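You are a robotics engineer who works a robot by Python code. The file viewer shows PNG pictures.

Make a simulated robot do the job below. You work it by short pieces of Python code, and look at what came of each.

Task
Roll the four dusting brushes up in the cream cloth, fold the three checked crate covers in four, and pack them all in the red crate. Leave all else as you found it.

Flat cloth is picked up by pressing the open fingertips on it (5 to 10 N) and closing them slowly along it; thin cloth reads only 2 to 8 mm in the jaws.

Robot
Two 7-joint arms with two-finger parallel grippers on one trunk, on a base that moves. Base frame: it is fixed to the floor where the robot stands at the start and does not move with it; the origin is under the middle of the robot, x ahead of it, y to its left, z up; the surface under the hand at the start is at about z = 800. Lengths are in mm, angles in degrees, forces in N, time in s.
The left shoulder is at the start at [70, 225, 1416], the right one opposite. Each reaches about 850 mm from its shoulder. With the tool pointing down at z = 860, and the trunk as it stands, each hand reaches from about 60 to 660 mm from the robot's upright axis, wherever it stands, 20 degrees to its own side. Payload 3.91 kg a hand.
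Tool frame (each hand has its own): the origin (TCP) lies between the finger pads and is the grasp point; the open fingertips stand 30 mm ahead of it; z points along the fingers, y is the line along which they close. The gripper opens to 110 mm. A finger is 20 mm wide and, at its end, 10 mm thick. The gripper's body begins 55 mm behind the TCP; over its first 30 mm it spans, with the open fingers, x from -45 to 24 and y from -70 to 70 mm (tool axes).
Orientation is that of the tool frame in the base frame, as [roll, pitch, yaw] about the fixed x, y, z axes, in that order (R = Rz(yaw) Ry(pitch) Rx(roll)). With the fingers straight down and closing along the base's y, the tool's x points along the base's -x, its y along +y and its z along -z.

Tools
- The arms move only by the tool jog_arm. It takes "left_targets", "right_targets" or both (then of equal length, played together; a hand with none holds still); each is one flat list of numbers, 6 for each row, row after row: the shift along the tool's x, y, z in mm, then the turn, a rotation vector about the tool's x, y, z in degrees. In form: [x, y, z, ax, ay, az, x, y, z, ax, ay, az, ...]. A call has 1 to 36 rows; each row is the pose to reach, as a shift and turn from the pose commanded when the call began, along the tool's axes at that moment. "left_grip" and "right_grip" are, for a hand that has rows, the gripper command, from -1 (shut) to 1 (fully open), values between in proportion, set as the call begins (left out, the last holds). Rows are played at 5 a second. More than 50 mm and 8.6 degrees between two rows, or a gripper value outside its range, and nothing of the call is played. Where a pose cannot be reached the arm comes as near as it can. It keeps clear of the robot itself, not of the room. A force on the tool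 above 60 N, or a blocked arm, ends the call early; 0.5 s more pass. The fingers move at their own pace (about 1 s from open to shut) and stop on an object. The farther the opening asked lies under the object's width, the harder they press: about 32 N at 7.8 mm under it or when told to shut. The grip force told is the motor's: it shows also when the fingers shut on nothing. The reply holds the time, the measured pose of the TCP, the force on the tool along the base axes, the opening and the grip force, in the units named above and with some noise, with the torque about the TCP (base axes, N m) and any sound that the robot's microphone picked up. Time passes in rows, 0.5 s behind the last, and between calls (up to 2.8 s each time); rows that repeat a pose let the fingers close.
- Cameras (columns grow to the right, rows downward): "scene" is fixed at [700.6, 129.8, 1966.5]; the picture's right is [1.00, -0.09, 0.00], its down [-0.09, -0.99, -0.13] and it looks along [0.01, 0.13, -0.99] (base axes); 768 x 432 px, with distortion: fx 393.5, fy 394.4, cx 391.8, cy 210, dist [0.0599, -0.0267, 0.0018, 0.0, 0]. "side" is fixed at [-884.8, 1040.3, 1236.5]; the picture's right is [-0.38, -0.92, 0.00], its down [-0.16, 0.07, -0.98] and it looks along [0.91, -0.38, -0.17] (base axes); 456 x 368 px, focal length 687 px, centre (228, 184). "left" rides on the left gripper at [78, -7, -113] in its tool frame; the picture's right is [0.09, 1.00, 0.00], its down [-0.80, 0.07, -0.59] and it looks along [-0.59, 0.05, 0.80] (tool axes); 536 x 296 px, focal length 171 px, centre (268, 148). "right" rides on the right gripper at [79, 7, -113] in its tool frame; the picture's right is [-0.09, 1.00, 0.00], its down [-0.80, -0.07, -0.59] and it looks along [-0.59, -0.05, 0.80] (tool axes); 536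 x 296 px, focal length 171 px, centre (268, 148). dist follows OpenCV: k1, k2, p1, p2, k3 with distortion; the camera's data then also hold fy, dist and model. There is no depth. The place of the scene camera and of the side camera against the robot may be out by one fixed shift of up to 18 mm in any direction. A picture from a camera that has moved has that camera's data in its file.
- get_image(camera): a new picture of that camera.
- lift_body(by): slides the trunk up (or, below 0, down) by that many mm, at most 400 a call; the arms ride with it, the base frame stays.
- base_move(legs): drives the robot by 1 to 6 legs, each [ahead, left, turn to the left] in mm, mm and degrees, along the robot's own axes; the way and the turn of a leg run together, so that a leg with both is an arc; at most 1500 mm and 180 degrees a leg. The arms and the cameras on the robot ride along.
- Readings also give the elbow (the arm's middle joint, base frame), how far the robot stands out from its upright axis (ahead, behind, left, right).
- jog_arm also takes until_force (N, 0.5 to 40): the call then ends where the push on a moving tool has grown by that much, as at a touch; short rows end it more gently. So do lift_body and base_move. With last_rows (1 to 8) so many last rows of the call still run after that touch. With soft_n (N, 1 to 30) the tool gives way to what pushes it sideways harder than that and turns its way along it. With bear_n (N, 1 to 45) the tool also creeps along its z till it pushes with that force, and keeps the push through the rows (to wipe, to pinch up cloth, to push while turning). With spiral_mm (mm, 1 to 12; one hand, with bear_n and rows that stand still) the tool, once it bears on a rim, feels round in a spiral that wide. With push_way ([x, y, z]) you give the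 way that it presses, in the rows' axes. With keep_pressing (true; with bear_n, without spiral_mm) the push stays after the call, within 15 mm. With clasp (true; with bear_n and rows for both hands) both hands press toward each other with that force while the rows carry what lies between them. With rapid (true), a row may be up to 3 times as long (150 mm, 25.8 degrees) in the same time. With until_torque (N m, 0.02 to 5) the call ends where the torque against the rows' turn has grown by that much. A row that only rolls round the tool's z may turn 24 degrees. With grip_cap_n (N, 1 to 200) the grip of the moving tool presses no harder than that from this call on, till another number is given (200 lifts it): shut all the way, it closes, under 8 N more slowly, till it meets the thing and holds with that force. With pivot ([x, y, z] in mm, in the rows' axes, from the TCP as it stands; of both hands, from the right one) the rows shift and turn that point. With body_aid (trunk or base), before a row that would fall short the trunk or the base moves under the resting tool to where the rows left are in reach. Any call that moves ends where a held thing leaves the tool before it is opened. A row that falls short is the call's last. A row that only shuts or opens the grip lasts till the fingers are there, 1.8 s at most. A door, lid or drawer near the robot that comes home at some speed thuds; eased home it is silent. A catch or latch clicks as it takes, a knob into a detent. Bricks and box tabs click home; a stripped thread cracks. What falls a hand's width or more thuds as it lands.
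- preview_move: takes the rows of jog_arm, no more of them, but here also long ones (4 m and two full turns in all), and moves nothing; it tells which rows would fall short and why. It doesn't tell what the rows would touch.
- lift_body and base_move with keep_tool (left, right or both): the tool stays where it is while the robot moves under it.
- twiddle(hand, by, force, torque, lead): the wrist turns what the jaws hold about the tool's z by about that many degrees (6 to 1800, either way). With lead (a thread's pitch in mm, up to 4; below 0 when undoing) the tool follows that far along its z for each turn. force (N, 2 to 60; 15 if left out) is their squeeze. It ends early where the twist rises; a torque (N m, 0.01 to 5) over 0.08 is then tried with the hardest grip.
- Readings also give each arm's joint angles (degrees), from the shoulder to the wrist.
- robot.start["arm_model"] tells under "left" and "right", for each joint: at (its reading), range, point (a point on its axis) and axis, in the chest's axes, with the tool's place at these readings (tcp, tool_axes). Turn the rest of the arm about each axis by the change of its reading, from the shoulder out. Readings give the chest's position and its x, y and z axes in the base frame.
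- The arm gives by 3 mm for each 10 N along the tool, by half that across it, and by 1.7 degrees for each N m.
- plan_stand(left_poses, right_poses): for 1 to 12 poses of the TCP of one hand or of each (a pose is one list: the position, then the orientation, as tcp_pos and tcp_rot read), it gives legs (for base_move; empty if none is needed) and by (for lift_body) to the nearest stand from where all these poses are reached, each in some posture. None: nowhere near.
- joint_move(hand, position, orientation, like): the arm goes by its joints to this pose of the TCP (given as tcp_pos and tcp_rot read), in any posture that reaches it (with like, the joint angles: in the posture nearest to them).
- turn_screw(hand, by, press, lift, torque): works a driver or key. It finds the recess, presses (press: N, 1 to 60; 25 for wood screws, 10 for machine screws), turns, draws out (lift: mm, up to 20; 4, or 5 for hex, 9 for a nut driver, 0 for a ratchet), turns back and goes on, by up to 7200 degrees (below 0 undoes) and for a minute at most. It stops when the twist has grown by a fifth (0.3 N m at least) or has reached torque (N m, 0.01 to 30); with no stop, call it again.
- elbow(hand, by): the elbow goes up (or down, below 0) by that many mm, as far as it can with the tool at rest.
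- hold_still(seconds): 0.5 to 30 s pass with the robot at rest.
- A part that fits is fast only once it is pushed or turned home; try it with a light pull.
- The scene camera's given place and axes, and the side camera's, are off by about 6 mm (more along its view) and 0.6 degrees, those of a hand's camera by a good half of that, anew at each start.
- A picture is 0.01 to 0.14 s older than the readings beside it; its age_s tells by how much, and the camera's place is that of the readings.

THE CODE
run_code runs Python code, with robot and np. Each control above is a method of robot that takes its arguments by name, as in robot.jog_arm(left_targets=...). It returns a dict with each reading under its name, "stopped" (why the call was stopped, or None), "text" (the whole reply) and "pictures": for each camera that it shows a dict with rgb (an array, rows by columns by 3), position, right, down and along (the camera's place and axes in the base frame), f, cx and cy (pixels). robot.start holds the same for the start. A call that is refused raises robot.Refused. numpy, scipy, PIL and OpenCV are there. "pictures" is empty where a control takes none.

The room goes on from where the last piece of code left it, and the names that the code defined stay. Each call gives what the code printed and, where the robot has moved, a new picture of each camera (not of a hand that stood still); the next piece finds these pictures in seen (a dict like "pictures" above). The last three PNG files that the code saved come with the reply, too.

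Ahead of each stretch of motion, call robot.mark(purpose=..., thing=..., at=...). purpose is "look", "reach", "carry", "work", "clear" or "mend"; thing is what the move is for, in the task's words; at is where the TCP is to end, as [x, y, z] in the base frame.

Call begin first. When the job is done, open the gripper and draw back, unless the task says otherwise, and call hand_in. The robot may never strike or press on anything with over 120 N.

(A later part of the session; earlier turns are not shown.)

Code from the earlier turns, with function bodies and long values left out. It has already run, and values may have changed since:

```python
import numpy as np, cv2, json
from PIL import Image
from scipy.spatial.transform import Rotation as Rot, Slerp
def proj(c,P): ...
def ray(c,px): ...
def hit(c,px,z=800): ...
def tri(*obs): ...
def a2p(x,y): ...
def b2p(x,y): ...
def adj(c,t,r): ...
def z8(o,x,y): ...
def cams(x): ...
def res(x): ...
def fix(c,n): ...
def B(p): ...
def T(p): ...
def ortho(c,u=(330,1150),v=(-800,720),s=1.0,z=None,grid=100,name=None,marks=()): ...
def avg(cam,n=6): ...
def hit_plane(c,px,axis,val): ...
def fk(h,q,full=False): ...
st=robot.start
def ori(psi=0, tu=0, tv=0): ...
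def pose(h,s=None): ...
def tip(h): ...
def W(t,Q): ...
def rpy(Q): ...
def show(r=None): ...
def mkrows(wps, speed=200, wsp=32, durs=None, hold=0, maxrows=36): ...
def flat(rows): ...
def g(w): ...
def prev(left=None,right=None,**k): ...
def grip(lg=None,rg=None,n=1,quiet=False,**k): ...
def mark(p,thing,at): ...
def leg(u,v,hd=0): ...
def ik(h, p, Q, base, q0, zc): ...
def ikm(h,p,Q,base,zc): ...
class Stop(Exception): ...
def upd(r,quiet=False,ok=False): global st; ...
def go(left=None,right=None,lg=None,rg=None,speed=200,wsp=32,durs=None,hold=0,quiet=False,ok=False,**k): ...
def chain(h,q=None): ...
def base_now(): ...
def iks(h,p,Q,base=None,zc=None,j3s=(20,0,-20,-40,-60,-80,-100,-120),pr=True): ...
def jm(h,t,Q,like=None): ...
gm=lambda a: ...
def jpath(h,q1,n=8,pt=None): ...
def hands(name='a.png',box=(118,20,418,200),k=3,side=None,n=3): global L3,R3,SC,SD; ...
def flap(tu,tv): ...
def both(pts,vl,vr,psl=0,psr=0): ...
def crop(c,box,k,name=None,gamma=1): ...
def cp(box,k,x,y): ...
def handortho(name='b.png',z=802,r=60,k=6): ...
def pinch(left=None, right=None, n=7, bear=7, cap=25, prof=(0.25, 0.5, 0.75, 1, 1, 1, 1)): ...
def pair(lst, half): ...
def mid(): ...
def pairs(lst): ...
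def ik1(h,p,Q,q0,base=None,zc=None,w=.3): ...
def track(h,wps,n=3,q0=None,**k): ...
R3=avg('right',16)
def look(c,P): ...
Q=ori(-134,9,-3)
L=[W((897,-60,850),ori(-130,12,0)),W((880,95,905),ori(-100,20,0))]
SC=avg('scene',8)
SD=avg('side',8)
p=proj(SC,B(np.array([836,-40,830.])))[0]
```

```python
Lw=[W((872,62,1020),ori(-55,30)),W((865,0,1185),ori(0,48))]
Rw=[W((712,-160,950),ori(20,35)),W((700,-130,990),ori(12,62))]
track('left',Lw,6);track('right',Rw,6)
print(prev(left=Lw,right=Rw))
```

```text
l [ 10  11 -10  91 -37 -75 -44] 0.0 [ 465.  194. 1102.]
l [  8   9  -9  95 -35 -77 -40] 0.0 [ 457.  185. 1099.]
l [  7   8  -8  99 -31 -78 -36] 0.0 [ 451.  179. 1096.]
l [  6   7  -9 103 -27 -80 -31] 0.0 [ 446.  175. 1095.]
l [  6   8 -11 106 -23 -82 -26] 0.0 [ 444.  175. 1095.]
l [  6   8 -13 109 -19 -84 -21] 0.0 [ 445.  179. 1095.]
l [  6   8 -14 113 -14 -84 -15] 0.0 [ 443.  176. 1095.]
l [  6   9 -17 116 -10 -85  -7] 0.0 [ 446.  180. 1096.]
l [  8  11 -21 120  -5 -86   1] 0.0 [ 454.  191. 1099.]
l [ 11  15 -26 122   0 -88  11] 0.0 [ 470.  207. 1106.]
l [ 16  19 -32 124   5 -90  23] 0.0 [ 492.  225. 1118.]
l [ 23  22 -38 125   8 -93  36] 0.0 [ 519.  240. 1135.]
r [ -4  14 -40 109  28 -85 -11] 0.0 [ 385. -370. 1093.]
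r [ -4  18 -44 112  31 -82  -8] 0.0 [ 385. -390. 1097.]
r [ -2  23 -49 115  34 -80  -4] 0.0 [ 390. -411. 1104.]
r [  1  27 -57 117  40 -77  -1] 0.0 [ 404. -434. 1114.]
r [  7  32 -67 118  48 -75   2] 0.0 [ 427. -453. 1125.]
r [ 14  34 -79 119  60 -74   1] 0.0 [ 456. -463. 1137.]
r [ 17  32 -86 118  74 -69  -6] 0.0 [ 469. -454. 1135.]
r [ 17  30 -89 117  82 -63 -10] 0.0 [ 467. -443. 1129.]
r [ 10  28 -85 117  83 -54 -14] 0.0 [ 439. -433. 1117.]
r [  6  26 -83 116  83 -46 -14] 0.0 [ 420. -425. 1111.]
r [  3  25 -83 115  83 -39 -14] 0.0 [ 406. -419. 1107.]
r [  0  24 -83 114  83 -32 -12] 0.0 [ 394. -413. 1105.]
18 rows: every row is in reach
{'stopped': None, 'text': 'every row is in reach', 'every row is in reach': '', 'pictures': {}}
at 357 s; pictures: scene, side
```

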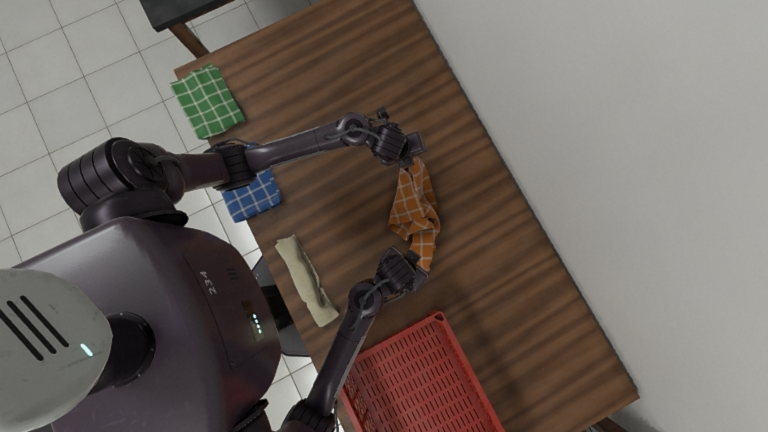

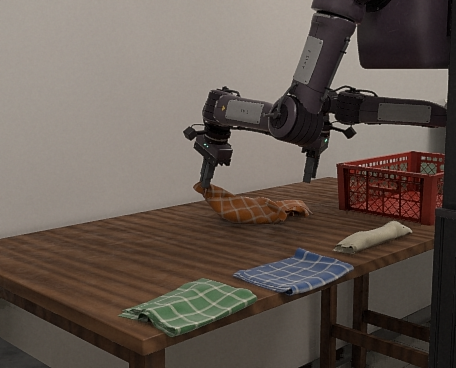

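```python
Lw=[W((880,62,1020),ori(-55,34)),W((890,0,1180),ori(0,56))]
Rw=[W((722,-165,955),ori(20,35)),W((725,-135,990),ori(12,60))]
mark('work','orange checked crate cover',(890,0,1180))
go(left=Lw,right=Rw,speed=170)
hands('h.png',box=(68,0,468,220),k=2,side=(170,40,370,260))
ortho(SC,(600,1050),(-250,200),2.0,z=950,name='o.png')
```

```text
left tip [ 890.7    0.3 1180.7] z [ 83   0 -56] x [-56   0 -83] w 2.2 gf 32.3 F [ 2.3 -1.9 -3.3] q [ 31  32 -53 123  26 -83  33] elb [ 541.  282. 1169.]
right tip [ 724.6 -134.5  990.2] z [ 87   0 -50] x [-49 -21 -85] w 46.2 gf 0.0 F [ 1.2  0.8 -1.4] q [  6  25 -84 114  83 -39 -11] elb [ 422. -419. 1109.]
t 360.6 base [321.5 -83.2] -0.5 chest z 1387.7 stopped None
["left joints allow a turn about the tool's z of: [300.0, -190.0]", "right joints allow a turn about the tool's z of: [200.0, -160.0]", 'stops so far: 4']
at 362 s; pictures: scene, right, left, side, h.png, o.png
```

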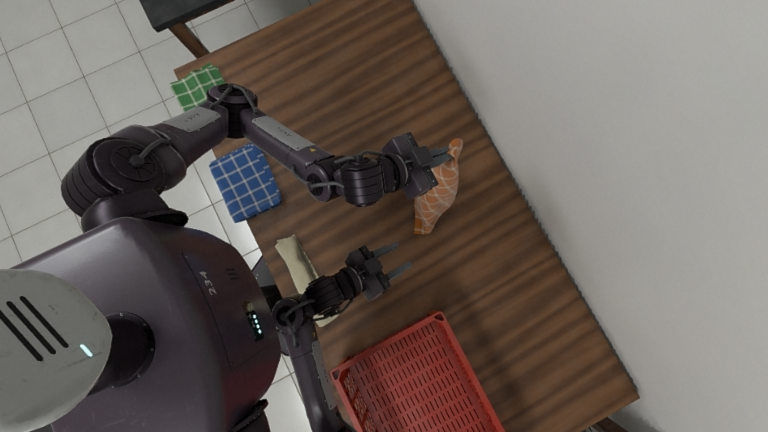

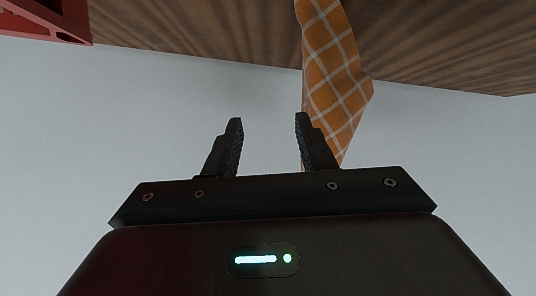

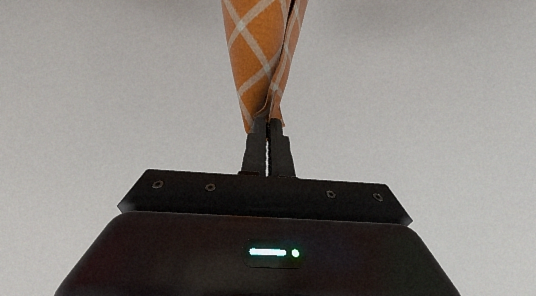

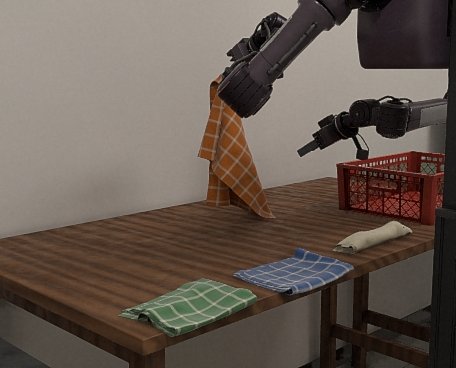

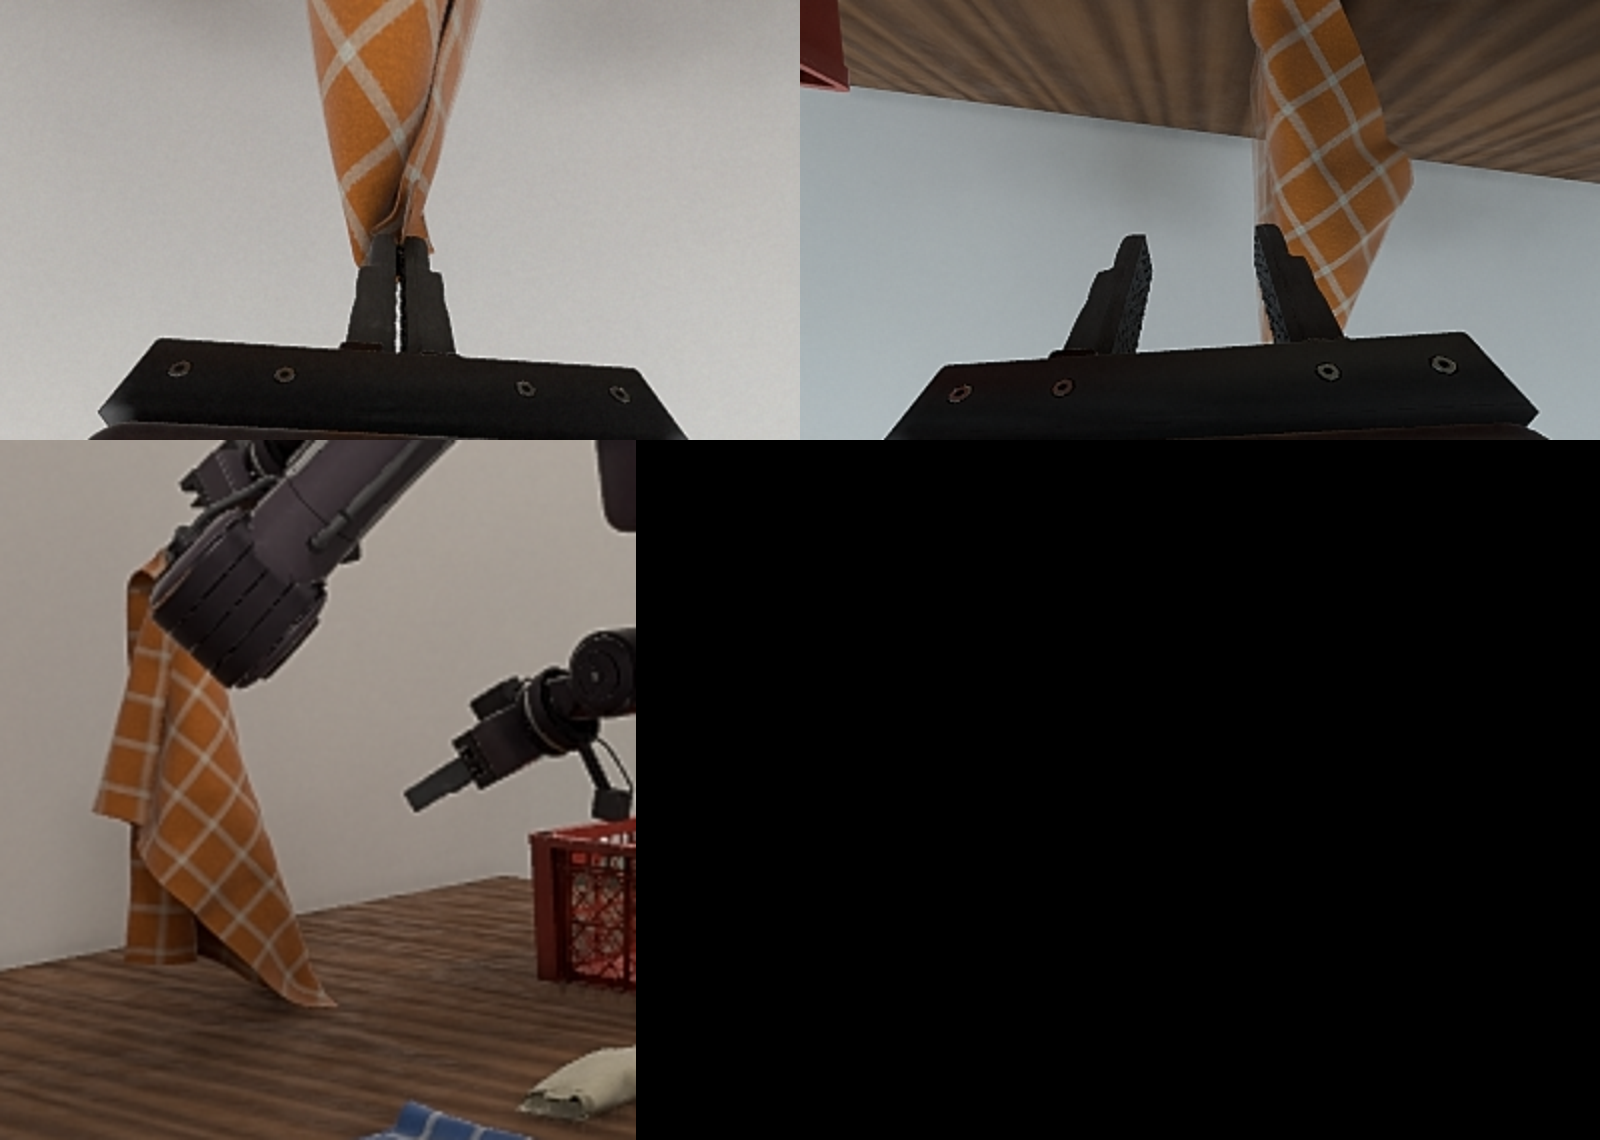

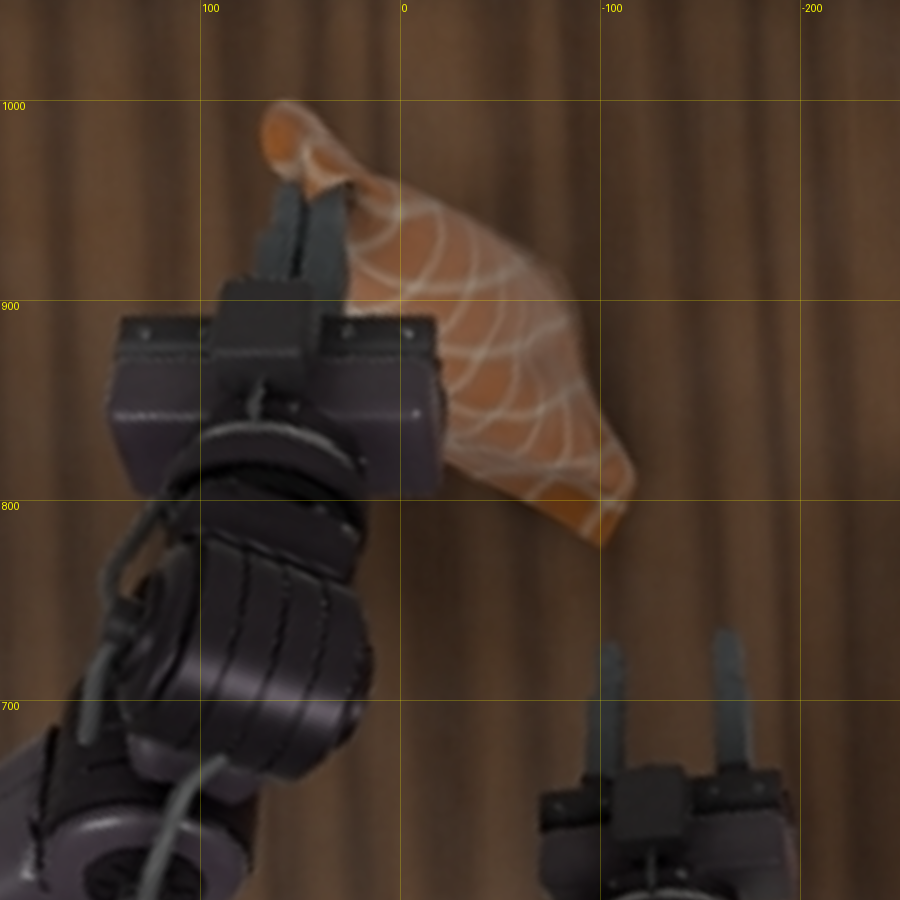

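```python
SC=avg('scene',8);SD=avg('side',10);R3=avg('right',5);L3=avg('left',5)
crop(SD,(180,60,300,230),7,'a.png',gamma=.8)
I=Image.new('RGB',(1500,1100))
I.paste(Image.fromarray(R3['rgb']).crop((270,0,400,180)).rotate(180).resize((780,1080),Image.BICUBIC),(0,0))
I.paste(Image.fromarray(L3['rgb']).crop((205,0,325,150)).rotate(180).resize((720,900),Image.BICUBIC),(780,0))
I.save('b.png')
crop(SC,(390,120,490,250),9,'c.png',gamma=.8)
```

```text
at 362 s; pictures: a.png, b.png, c.png
```

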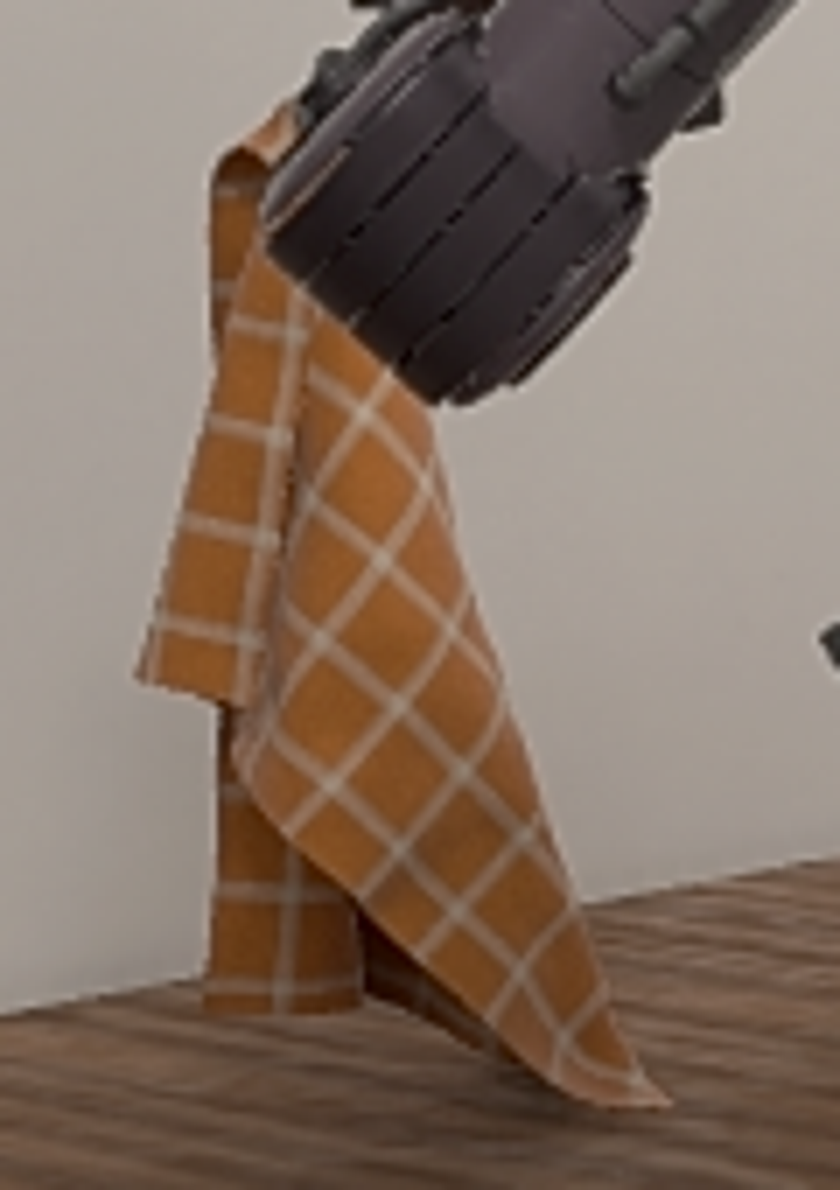

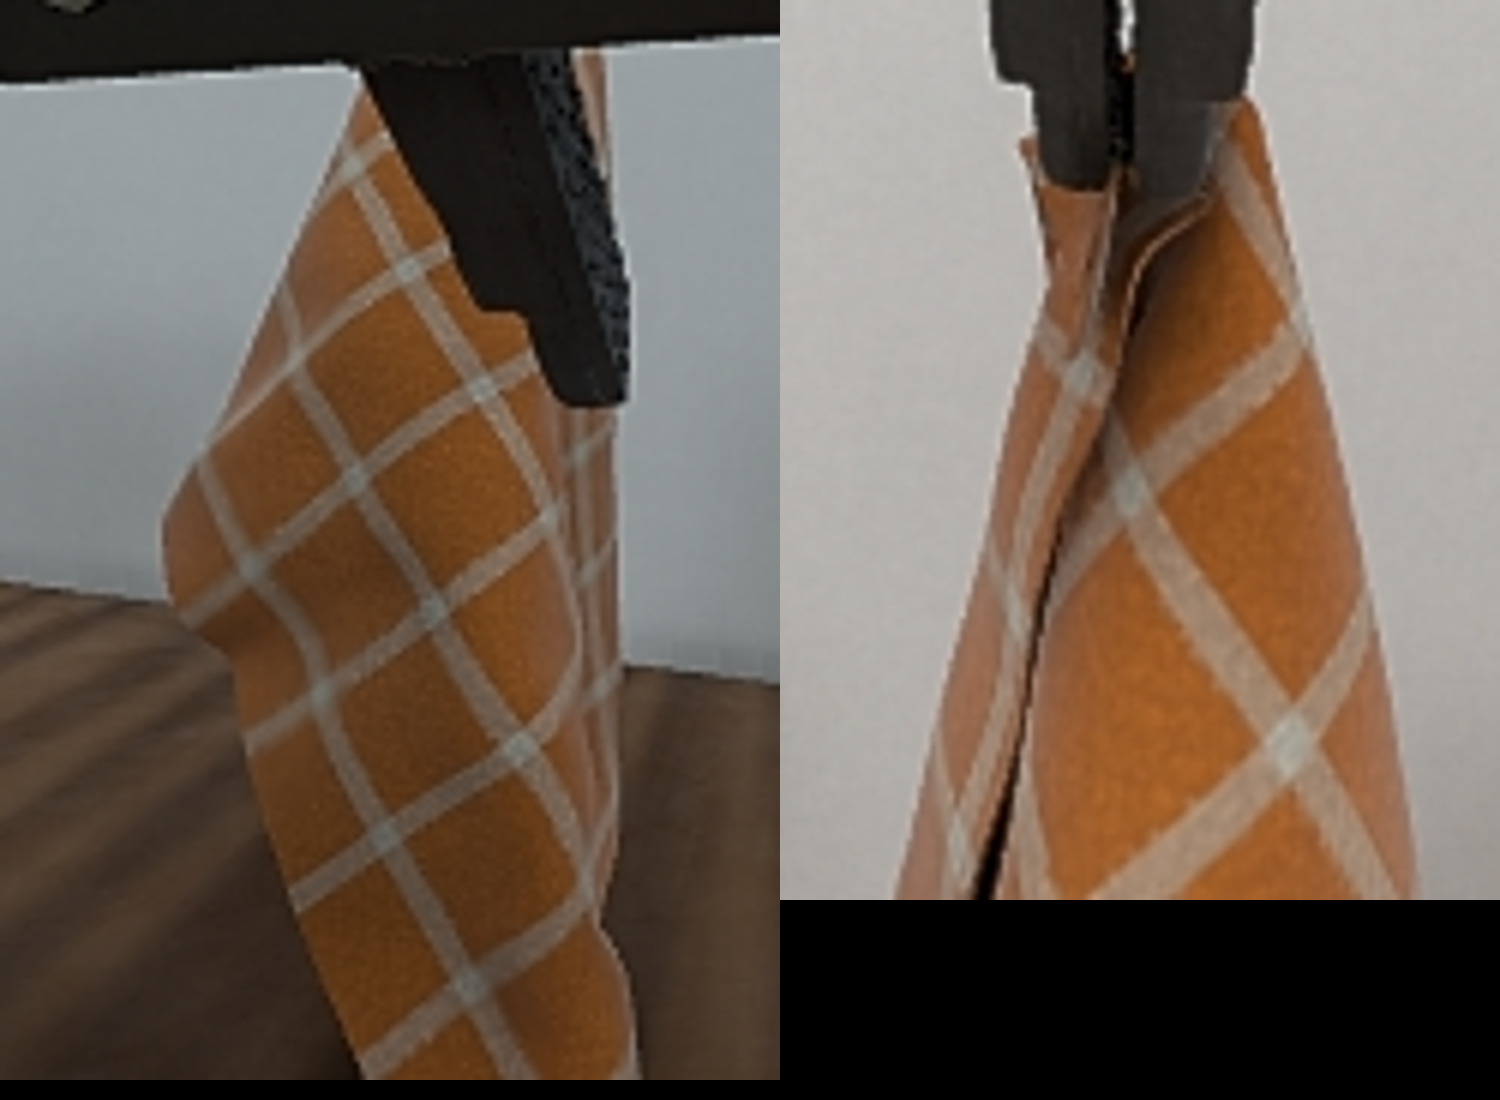

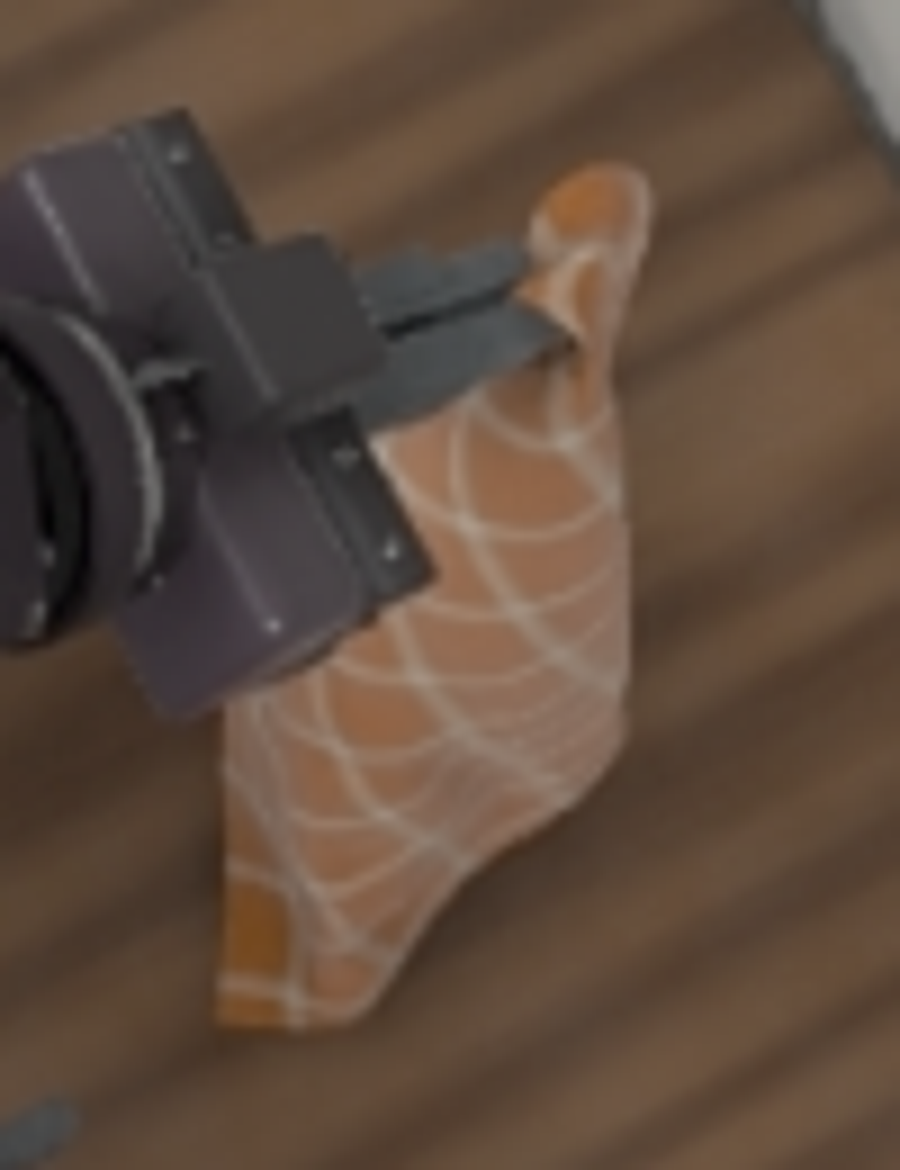

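```python
sd=lambda x,y:(180+x/7-.5+.5,60+y/7)
lc=lambda x,y:(325-(x-780)/6,150-y/6)
rc=lambda x,y:(400-x/6,180-y/6)
def t2(a,b):
    p,e=tri(a,b);return T(p).round(),np.round(e,1)
for l in [(1080,375),(1010,610),(960,830)]:
    print(l,[t2((L3,lc(*l)),(SD,sd(*s))) for s in [(295,335),(282,435),(270,538)]])
print('cone')
for r in [(355,478),(430,608),(250,568),(320,692),(385,835),(470,985),(480,388),(518,748),(405,268)]:
    c=[(t2((R3,rc(*r)),(SD,sd(*s))),s) for s in [(365,415),(380,560),(320,637),(398,708),(332,785),(460,770),(398,855),(455,912),(455,632),(520,975),(275,735),(285,838),(360,900),(310,495),(283,590)]]
    c.sort(key=lambda x:np.max(x[0][1]));print(r,c[:3])
for v in (0,20,40,60): print(v,T(hit_plane(SD,sd(245,705),1,v)).round() if 0 else hit_plane(SD,sd(245,705),1,v).round(),hit_plane(SD,sd(140,682),1,v).round(),hit_plane(SD,sd(235,760),1,v).round())
```

```text
(1080, 375) [(array([ 909.,    2., 1119.]), array([19.7, 19.7])), (array([ 925.,    1., 1096.]), array([37., 37.])), (array([ 940.,    1., 1073.]), array([55.3, 55.3]))]
(1010, 610) [(array([ 892.,   12., 1105.]), array([3.1, 3.1])), (array([ 912.,   11., 1078.]), array([17.9, 17.9])), (array([ 932.,    9., 1050.]), array([33.6, 33.6]))]
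(960, 830) [(array([ 874.,   19., 1097.]), array([8.7, 8.7])), (array([ 895.,   17., 1067.]), array([4., 4.])), (array([ 916.,   16., 1036.]), array([17.5, 17.5]))]
cone
(355, 478) [((array([831., -19., 937.]), array([0.4, 0.4])), (460, 770)), ((array([879.,   3., 928.]), array([1.1, 1.1])), (332, 785)), ((array([897.,  13., 915.]), array([7.8, 7.8])), (285, 838))]
(430, 608) [((array([873., -28., 896.]), array([2.4, 2.4])), (398, 855)), ((array([890., -21., 883.]), array([4.3, 4.3])), (360, 900)), ((array([853., -35., 888.]), array([11., 11.])), (455, 912))]
(250, 568) [((array([837.,   9., 908.]), array([0.9, 0.9])), (398, 855)), ((array([875.,  30., 904.]), array([7.1, 7.1])), (285, 838)), ((array([851.,  18., 896.]), array([7.7, 7.7])), (360, 900))]
(320, 692) [((array([832., -18., 882.]), array([0., 0.])), (455, 912)), ((array([866.,  -2., 877.]), array([7.8, 7.8])), (360, 900)), ((array([850., -10., 890.]), array([13.8, 13.8])), (398, 855))]
(385, 835) [((array([823., -44., 855.]), array([0.2, 0.2])), (520, 975)), ((array([841., -36., 863.]), array([16.1, 16.1])), (455, 912)), ((array([875., -23., 857.]), array([25.9, 25.9])), (360, 900))]
(470, 985) [((array([832., -65., 837.]), array([15.5, 15.5])), (520, 975)), ((array([849., -58., 846.]), array([32.7, 32.7])), (455, 912)), ((array([881., -47., 838.]), array([44.3, 44.3])), (360, 900))]
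(480, 388) [((array([878., -32., 957.]), array([1.3, 1.3])), (398, 708)), ((array([928., -13., 947.]), array([5.4, 5.4])), (275, 735)), ((array([855., -42., 973.]), array([12.9, 12.9])), (455, 632))]
(518, 748) [((array([871., -60., 865.]), array([6.3, 6.3])), (455, 912)), ((array([848., -66., 858.]), array([9.8, 9.8])), (520, 975)), ((array([909., -49., 858.]), array([15.2, 15.2])), (360, 900))]
(405, 268) [((array([837., -22., 991.]), array([1.2, 1.2])), (455, 632)), ((array([887.,   1., 989.]), array([3.3, 3.3])), (320, 637)), ((array([902.,   7., 997.]), array([5.5, 5.5])), (283, 590))]
0 [931.   0. 954.] [993.   0. 958.] [937.   0. 932.]
20 [910.  20. 958.] [970.  20. 962.] [916.  20. 936.]
40 [889.  40. 963.] [948.  40. 966.] [894.  40. 941.]
60 [867.  60. 967.] [926.  60. 970.] [873.  60. 945.]
at 362 s; pictures: none, as the robot has not moved
```

```python
mark('carry','orange checked crate cover',(799,73,1180))
upd(robot.base_move(legs=[leg(230,-10,0)]))
def oh(head,lean,psi=0): return Rot.from_euler('z',head,degrees=True).as_matrix()@ori(psi,lean)
Lw=[W((770,62,1172),oh(8,50,35)),W((745,50,1165),oh(15,46,65))]
Rw=[W((635,-62,980),oh(20,60,6)),W((640,-40,970),oh(38,62,0))]
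track('left',Lw,3);track('right',Rw,3)
print(prev(left=Lw,right=Rw)['text'])
```

```text
left tip [ 798.9   78.7 1180.1] z [ 83   1 -56] x [-56   0 -83] w 2.2 gf 32.3 F [ 2.4 -0.9 -1.9] q [ 31  32 -52 123  26 -83  33] elb [ 446.  356. 1168.]
right tip [634.5 -58.4 989.7] z [ 87   1 -50] x [-49 -21 -85] w 46.2 gf 0.1 F [ 0.9  2.5 -0.5] q [  6  25 -84 114  82 -39 -10] elb [ 335. -346. 1110.]
t 364.3 base [234.6 -15.7] -0.2 chest z 1387.7 stopped None
['stops so far: 4']
l [ 36  34 -59 123  32 -88  47] 0.0 [ 467.  360. 1186.]
l [ 41  34 -65 123  36 -93  61] 0.0 [ 484.  358. 1201.]
l [ 45  33 -69 122  39 -98  74] 0.0 [ 497.  353. 1209.]
l [  50   32  -74  122   40 -102   88] 0.0 [ 511.  350. 1222.]
l [  53   31  -78  121   42 -106  101] 0.0 [ 522.  344. 1231.]
l [  55   30  -80  121   44 -109  112] 0.0 [ 530.  337. 1238.]
r [  8  31 -84 116  73 -40  -3] 0.0 [ 342. -380. 1122.]
r [  9  38 -84 119  62 -39   7] 0.0 [ 346. -412. 1142.]
r [ 11  45 -84 121  51 -36  17] 0.0 [ 349. -439. 1164.]
r [ 13  48 -83 120  42 -33  24] 0.0 [ 355. -452. 1178.]
r [ 15  51 -83 120  33 -29  31] 0.0 [ 360. -462. 1189.]
r [ 18  52 -82 118  26 -24  36] 0.0 [ 366. -469. 1199.]
14 rows: every row is in reach
every row is in reach
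at 365 s; pictures: scene, right, left, side
```

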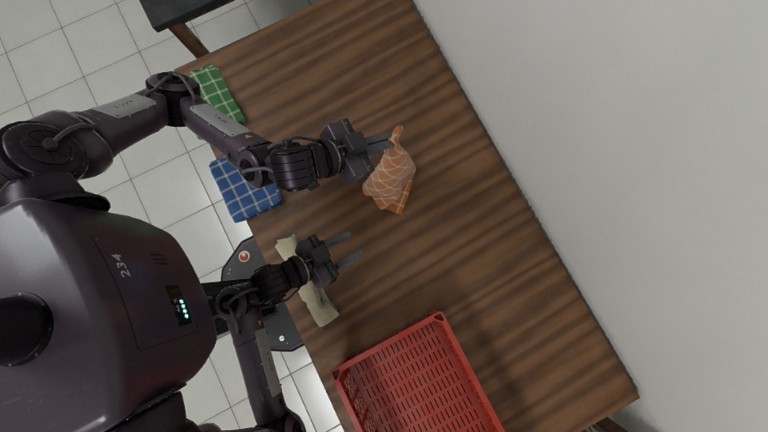

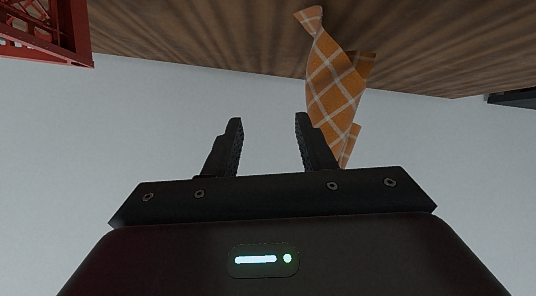

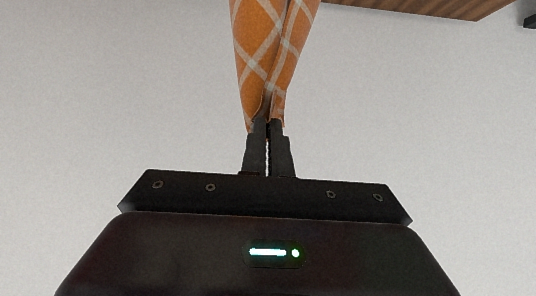

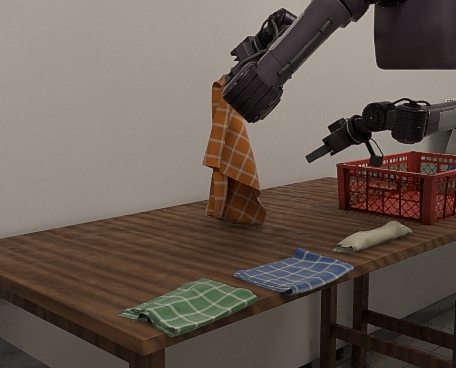

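```python
def views():
    global SC,SD,R3,L3
    SC=avg('scene',6);SD=avg('side',10);R3=avg('right',5);L3=avg('left',5)
views()
crop(SD,(180,60,300,240),7,'a.png',gamma=.8)
I=Image.new('RGB',(1500,1100))
I.paste(Image.fromarray(R3['rgb']).crop((270,0,400,180)).rotate(180).resize((780,1080),Image.BICUBIC),(0,0))
I.paste(Image.fromarray(L3['rgb']).crop((205,0,325,150)).rotate(180).resize((720,900),Image.BICUBIC),(780,0))
I.save('b.png')
```

```text
at 369 s; pictures: a.png, b.png
```

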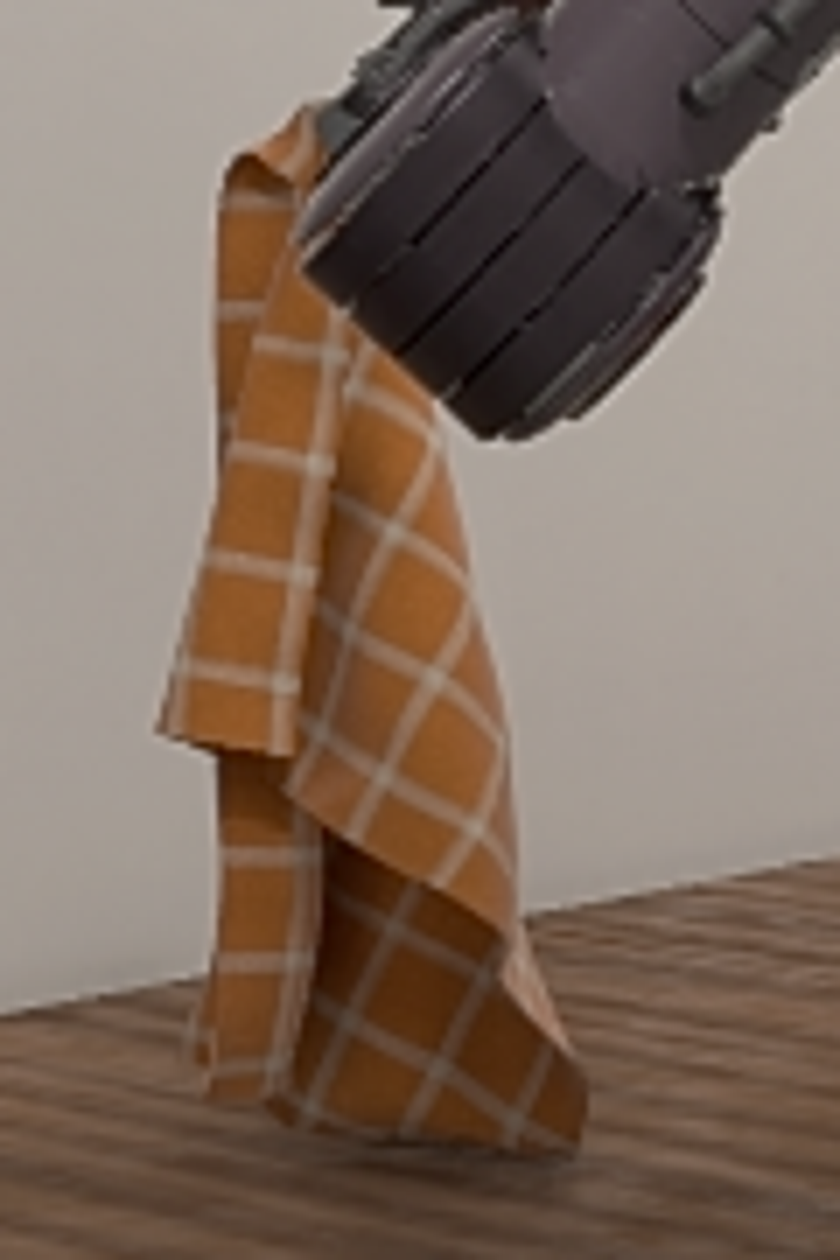

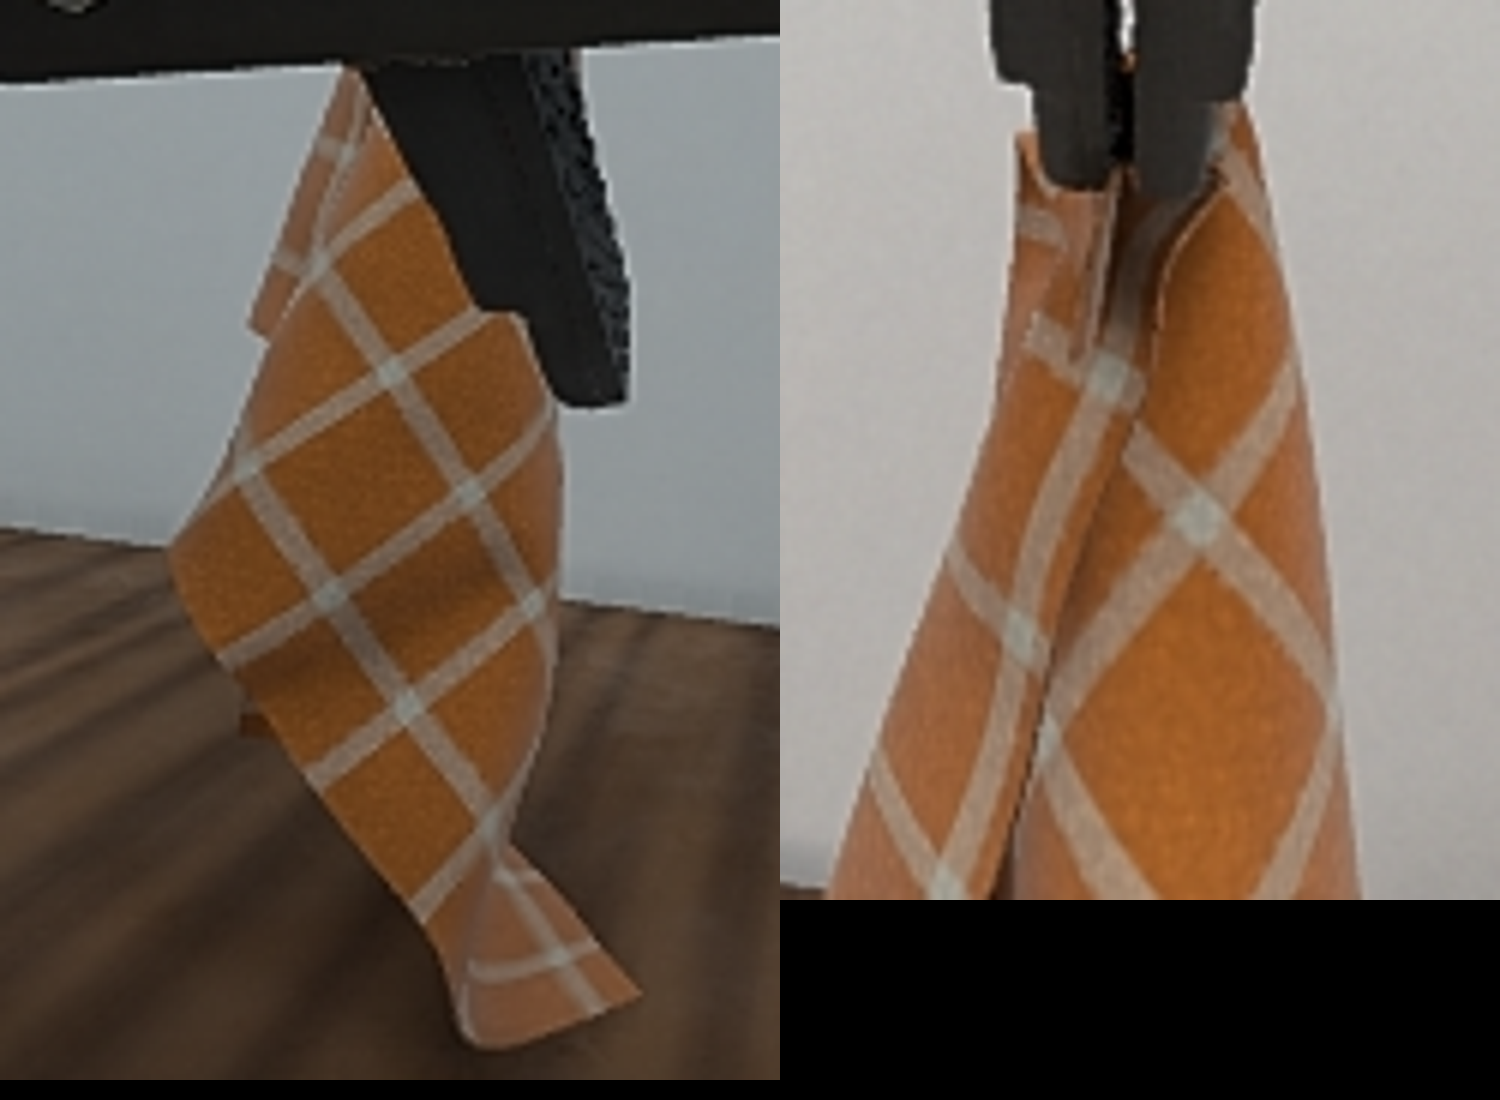

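```python
print('fold',t2((R3,rc(250,325)),(SD,sd(157,735))))
print(t2((R3,rc(345,155)),(SD,sd(303,570))),t2((R3,rc(303,272)),(SD,sd(287,682))))
print(t2((R3,rc(275,258)),(SD,sd(180,668))),t2((R3,rc(315,142)),(SD,sd(208,558))))
for l in [(1108,385),(1020,640),(945,880)]:
    print(l,[t2((L3,lc(*l)),(SD,sd(*s))) for s in [(338,355),(320,465),(303,570)]])
for r in [(390,372),(245,470),(470,492),(328,598),(408,708),(170,548),(315,280),(228,665)]:
    c=[(t2((R3,rc(*r)),(SD,sd(*s))),s) for s in [(432,440),(395,535),(468,592),(350,630),(430,683),(500,745),(320,740),(382,778),(478,828),(355,838),(432,885),(287,790),(505,935)]]
    c.sort(key=lambda x:np.max(x[0][1]));print(r,c[:3])
```

```text
fold (array([824., 144., 967.]), array([1.2, 1.2]))
(array([ 792.,  102., 1027.]), array([0.4, 0.4])) (array([792., 110., 987.]), array([0.1, 0.1]))
(array([820., 137., 991.]), array([0.9, 0.9])) (array([ 816.,  127., 1032.]), array([0.4, 0.4]))
(1108, 385) [(array([ 812.,   75., 1120.]), array([19.8, 19.8])), (array([ 831.,   73., 1096.]), array([37.3, 37.3])), (array([ 847.,   73., 1072.]), array([54.5, 54.5]))]
(1020, 640) [(array([ 792.,   87., 1105.]), array([2.8, 2.8])), (array([ 814.,   85., 1077.]), array([17.4, 17.4])), (array([ 835.,   84., 1049.]), array([31.8, 31.8]))]
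(945, 880) [(array([ 773.,   96., 1098.]), array([8.5, 8.5])), (array([ 794.,   95., 1067.]), array([3.7, 3.7])), (array([ 815.,   95., 1036.]), array([15.7, 15.7]))]
(390, 372) [((array([741.,  53., 964.]), array([0.2, 0.2])), (500, 745)), ((array([804.,  82., 960.]), array([2.3, 2.3])), (320, 740)), ((array([782.,  73., 955.]), array([5.1, 5.1])), (382, 778))]
(245, 470) [((array([727.,  80., 938.]), array([0.4, 0.4])), (478, 828)), ((array([765., 103., 931.]), array([1.9, 1.9])), (355, 838)), ((array([741.,  90., 926.]), array([8.4, 8.4])), (432, 885))]
(470, 492) [((array([815.,  54., 921.]), array([0.4, 0.4])), (355, 838)), ((array([768.,  37., 930.]), array([0.9, 0.9])), (478, 828)), ((array([786.,  44., 916.]), array([10.1, 10.1])), (432, 885))]
(328, 598) [((array([735.,  59., 902.]), array([5.4, 5.4])), (505, 935)), ((array([758.,  69., 906.]), array([6.5, 6.5])), (432, 885)), ((array([741.,  60., 920.]), array([14.5, 14.5])), (478, 828))]
(408, 708) [((array([750.,  38., 885.]), array([6.8, 6.8])), (505, 935)), ((array([772.,  47., 889.]), array([19.7, 19.7])), (432, 885)), ((array([753.,  40., 905.]), array([26.9, 26.9])), (478, 828))]
(170, 548) [((array([731.,  98., 918.]), array([2.2, 2.2])), (432, 885)), ((array([710.,  87., 913.]), array([9.1, 9.1])), (505, 935)), ((array([716.,  88., 931.]), array([10.3, 10.3])), (478, 828))]
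(315, 280) [((array([749.,  82., 987.]), array([1.2, 1.2])), (430, 683)), ((array([783., 102., 976.]), array([9.3, 9.3])), (320, 740)), ((array([725.,  70., 977.]), array([9.6, 9.6])), (500, 745))]
(228, 665) [((array([720.,  72., 897.]), array([3., 3.])), (505, 935)), ((array([740.,  83., 902.]), array([15.2, 15.2])), (432, 885)), ((array([724.,  73., 916.]), array([22.5, 22.5])), (478, 828))]
at 369 s; pictures: none, as the robot has not moved
```

```python
def onray(c,px,ref,d=40.5):
    vs=np.linspace(30,200,1701);P=np.array([hit_plane(c,px,1,v) for v in (30,200)]);P=P[0]+(P[1]-P[0])*((vs-30)/170)[:,None]
    out=[]
    for r in ref:
        e=np.linalg.norm(P-r,axis=1)-d;i=np.where(np.diff(np.sign(e))!=0)[0]
        out.append([P[j].round() for j in i] or ('min',P[e.argmin()].round(),e.min().round(1)))
    return out
a1=np.array([749,82,987.]);a2=np.array([727,80,938.])
print(onray(SD,sd(382,778),[a1,a2]));print(onray(SD,sd(350,630),[a1]))
print(onray(SD,sd(320,740),[np.array([762,94,951.])]))
print('C',onray(SD,sd(293,755),[np.array([792,110,987.])],27))
print([hit_plane(SD,sd(287,790),1,v).round() for v in (80,90,100,110)])
Rw=[W((650,40,1000),oh(5,68,6)),W((690,128,1002),oh(-3,76,0)),W((812,122,980),oh(-3,76,0))]
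track('right',Rw,3);print(prev(right=Rw)['text'])
```

```text
[[array([770.,  85., 952.]), array([745., 110., 958.])], [array([762.,  93., 954.]), array([744., 111., 958.])]]
[[array([ 785.,   86., 1005.]), array([ 756.,  115., 1010.])]]
[[array([800.,  86., 963.]), array([757., 128., 972.])]]
C [[array([794., 106., 960.]), array([782., 117., 963.])]]
[array([824.,  80., 941.]), array([814.,  90., 944.]), array([803., 100., 946.]), array([793., 110., 948.])]
r [  7  19 -85 109  82 -36  -9] 0.0 [ 341. -320. 1099.]
r [  8  14 -85 104  81 -34  -7] 0.0 [ 345. -295. 1094.]
r [  8   9 -86  98  80 -31  -4] 0.0 [ 349. -270. 1091.]
r [  9   1 -85  88  81 -28  -1] 0.0 [ 352. -227. 1091.]
r [  9  -8 -84  77  81 -25   4] 0.0 [ 355. -183. 1097.]
r [ 10 -17 -82  63  82 -21  10] 0.0 [ 356. -136. 1111.]
r [ 14 -18 -78  58  76 -21  15] 0.0 [ 375. -132. 1117.]
r [ 18 -20 -74  51  70 -21  19] 0.0 [ 394. -124. 1126.]
r [ 23 -22 -72  42  65 -21  25] 0.0 [ 416. -113. 1141.]
10 rows: right hand would fall short: row 5, 6, 7, 8, 9, 10 (row 5: the arm would meet the robot's body; short by 11.0 mm and 2.0 degrees; another posture of the arm reaches the last pose; with body_aid the robot looks for a place from which the rows are in reach)
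right hand would fall short: row 5, 6, 7, 8, 9, 10 (row 5: the arm would meet the robot's body; short by 11.0 mm and 2.0 degrees; another posture of the arm reaches the last pose; with body_aid the robot looks for a place from which the rows are in reach)
at 369 s; pictures: scene, side
```

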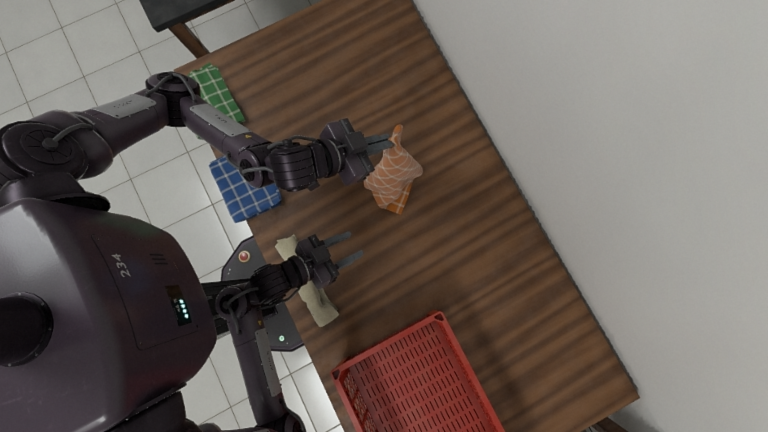

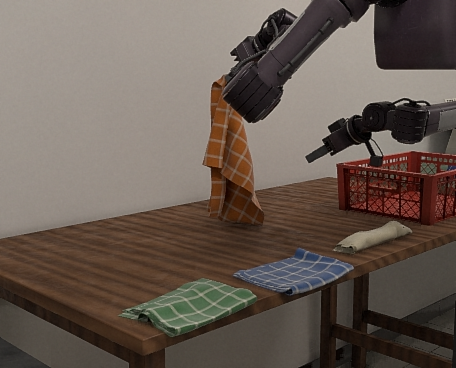

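```python
mark('reach','orange checked crate cover',(660,70,990))
upd(robot.base_move(legs=[leg(262,112,0)],keep_tool='left'))
Rw=[W((690,112,1000),oh(2,70,3)),W((735,124,998),oh(-2,74,0))]
track('right',Rw+[W((812,122,978),oh(-2,74,0))],2);print(prev(right=Rw+[W((812,122,978),oh(-2,74,0))])['text'])
views()
crop(SD,(180,60,300,240),7,'a.png',gamma=.8)
I=Image.new('RGB',(1500,1100))
I.paste(Image.fromarray(R3['rgb']).crop((220,0,350,180)).rotate(180).resize((780,1080),Image.BICUBIC),(0,0))
I.paste(Image.fromarray(L3['rgb']).crop((205,0,325,150)).rotate(180).resize((720,900),Image.BICUBIC),(780,0))
I.save('b.png')
```

```text
left tip [ 799.5   81.8 1180. ] z [ 83   1 -56] x [-56  -1 -83] w 2.2 gf 32.0 F [ 1.7 -2.5 -1.9] q [ 56  18 -80 113  26 -95  55] elb [ 569.  420. 1226.]
right tip [662.2  73.8 989.6] z [ 87   1 -50] x [-49 -22 -85] w 46.2 gf 0.0 F [ 0.6  1.6 -0.8] q [  6  25 -84 114  83 -39 -10] elb [ 363. -215. 1110.]
t 372.2 base [254.7 115.5] 0.5 chest z 1387.7 stopped None
['stops so far: 4']
r [  8  21 -83 108  81 -35  -4] 0.0 [ 370. -200. 1104.]
r [  9  18 -84 103  80 -30   3] 0.0 [ 375. -183. 1100.]
r [ 10  14 -82  97  79 -29   6] 0.0 [ 384. -165. 1097.]
r [ 12  11 -80  92  78 -28  10] 0.0 [ 392. -147. 1096.]
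r [ 15  10 -77  86  72 -30  15] 0.0 [ 408. -142. 1100.]
r [ 18   9 -74  79  65 -30  21] 0.0 [ 424. -135. 1104.]
7 rows: every row is in reach
every row is in reach
at 373 s; pictures: scene, right, side, a.png, b.png
```

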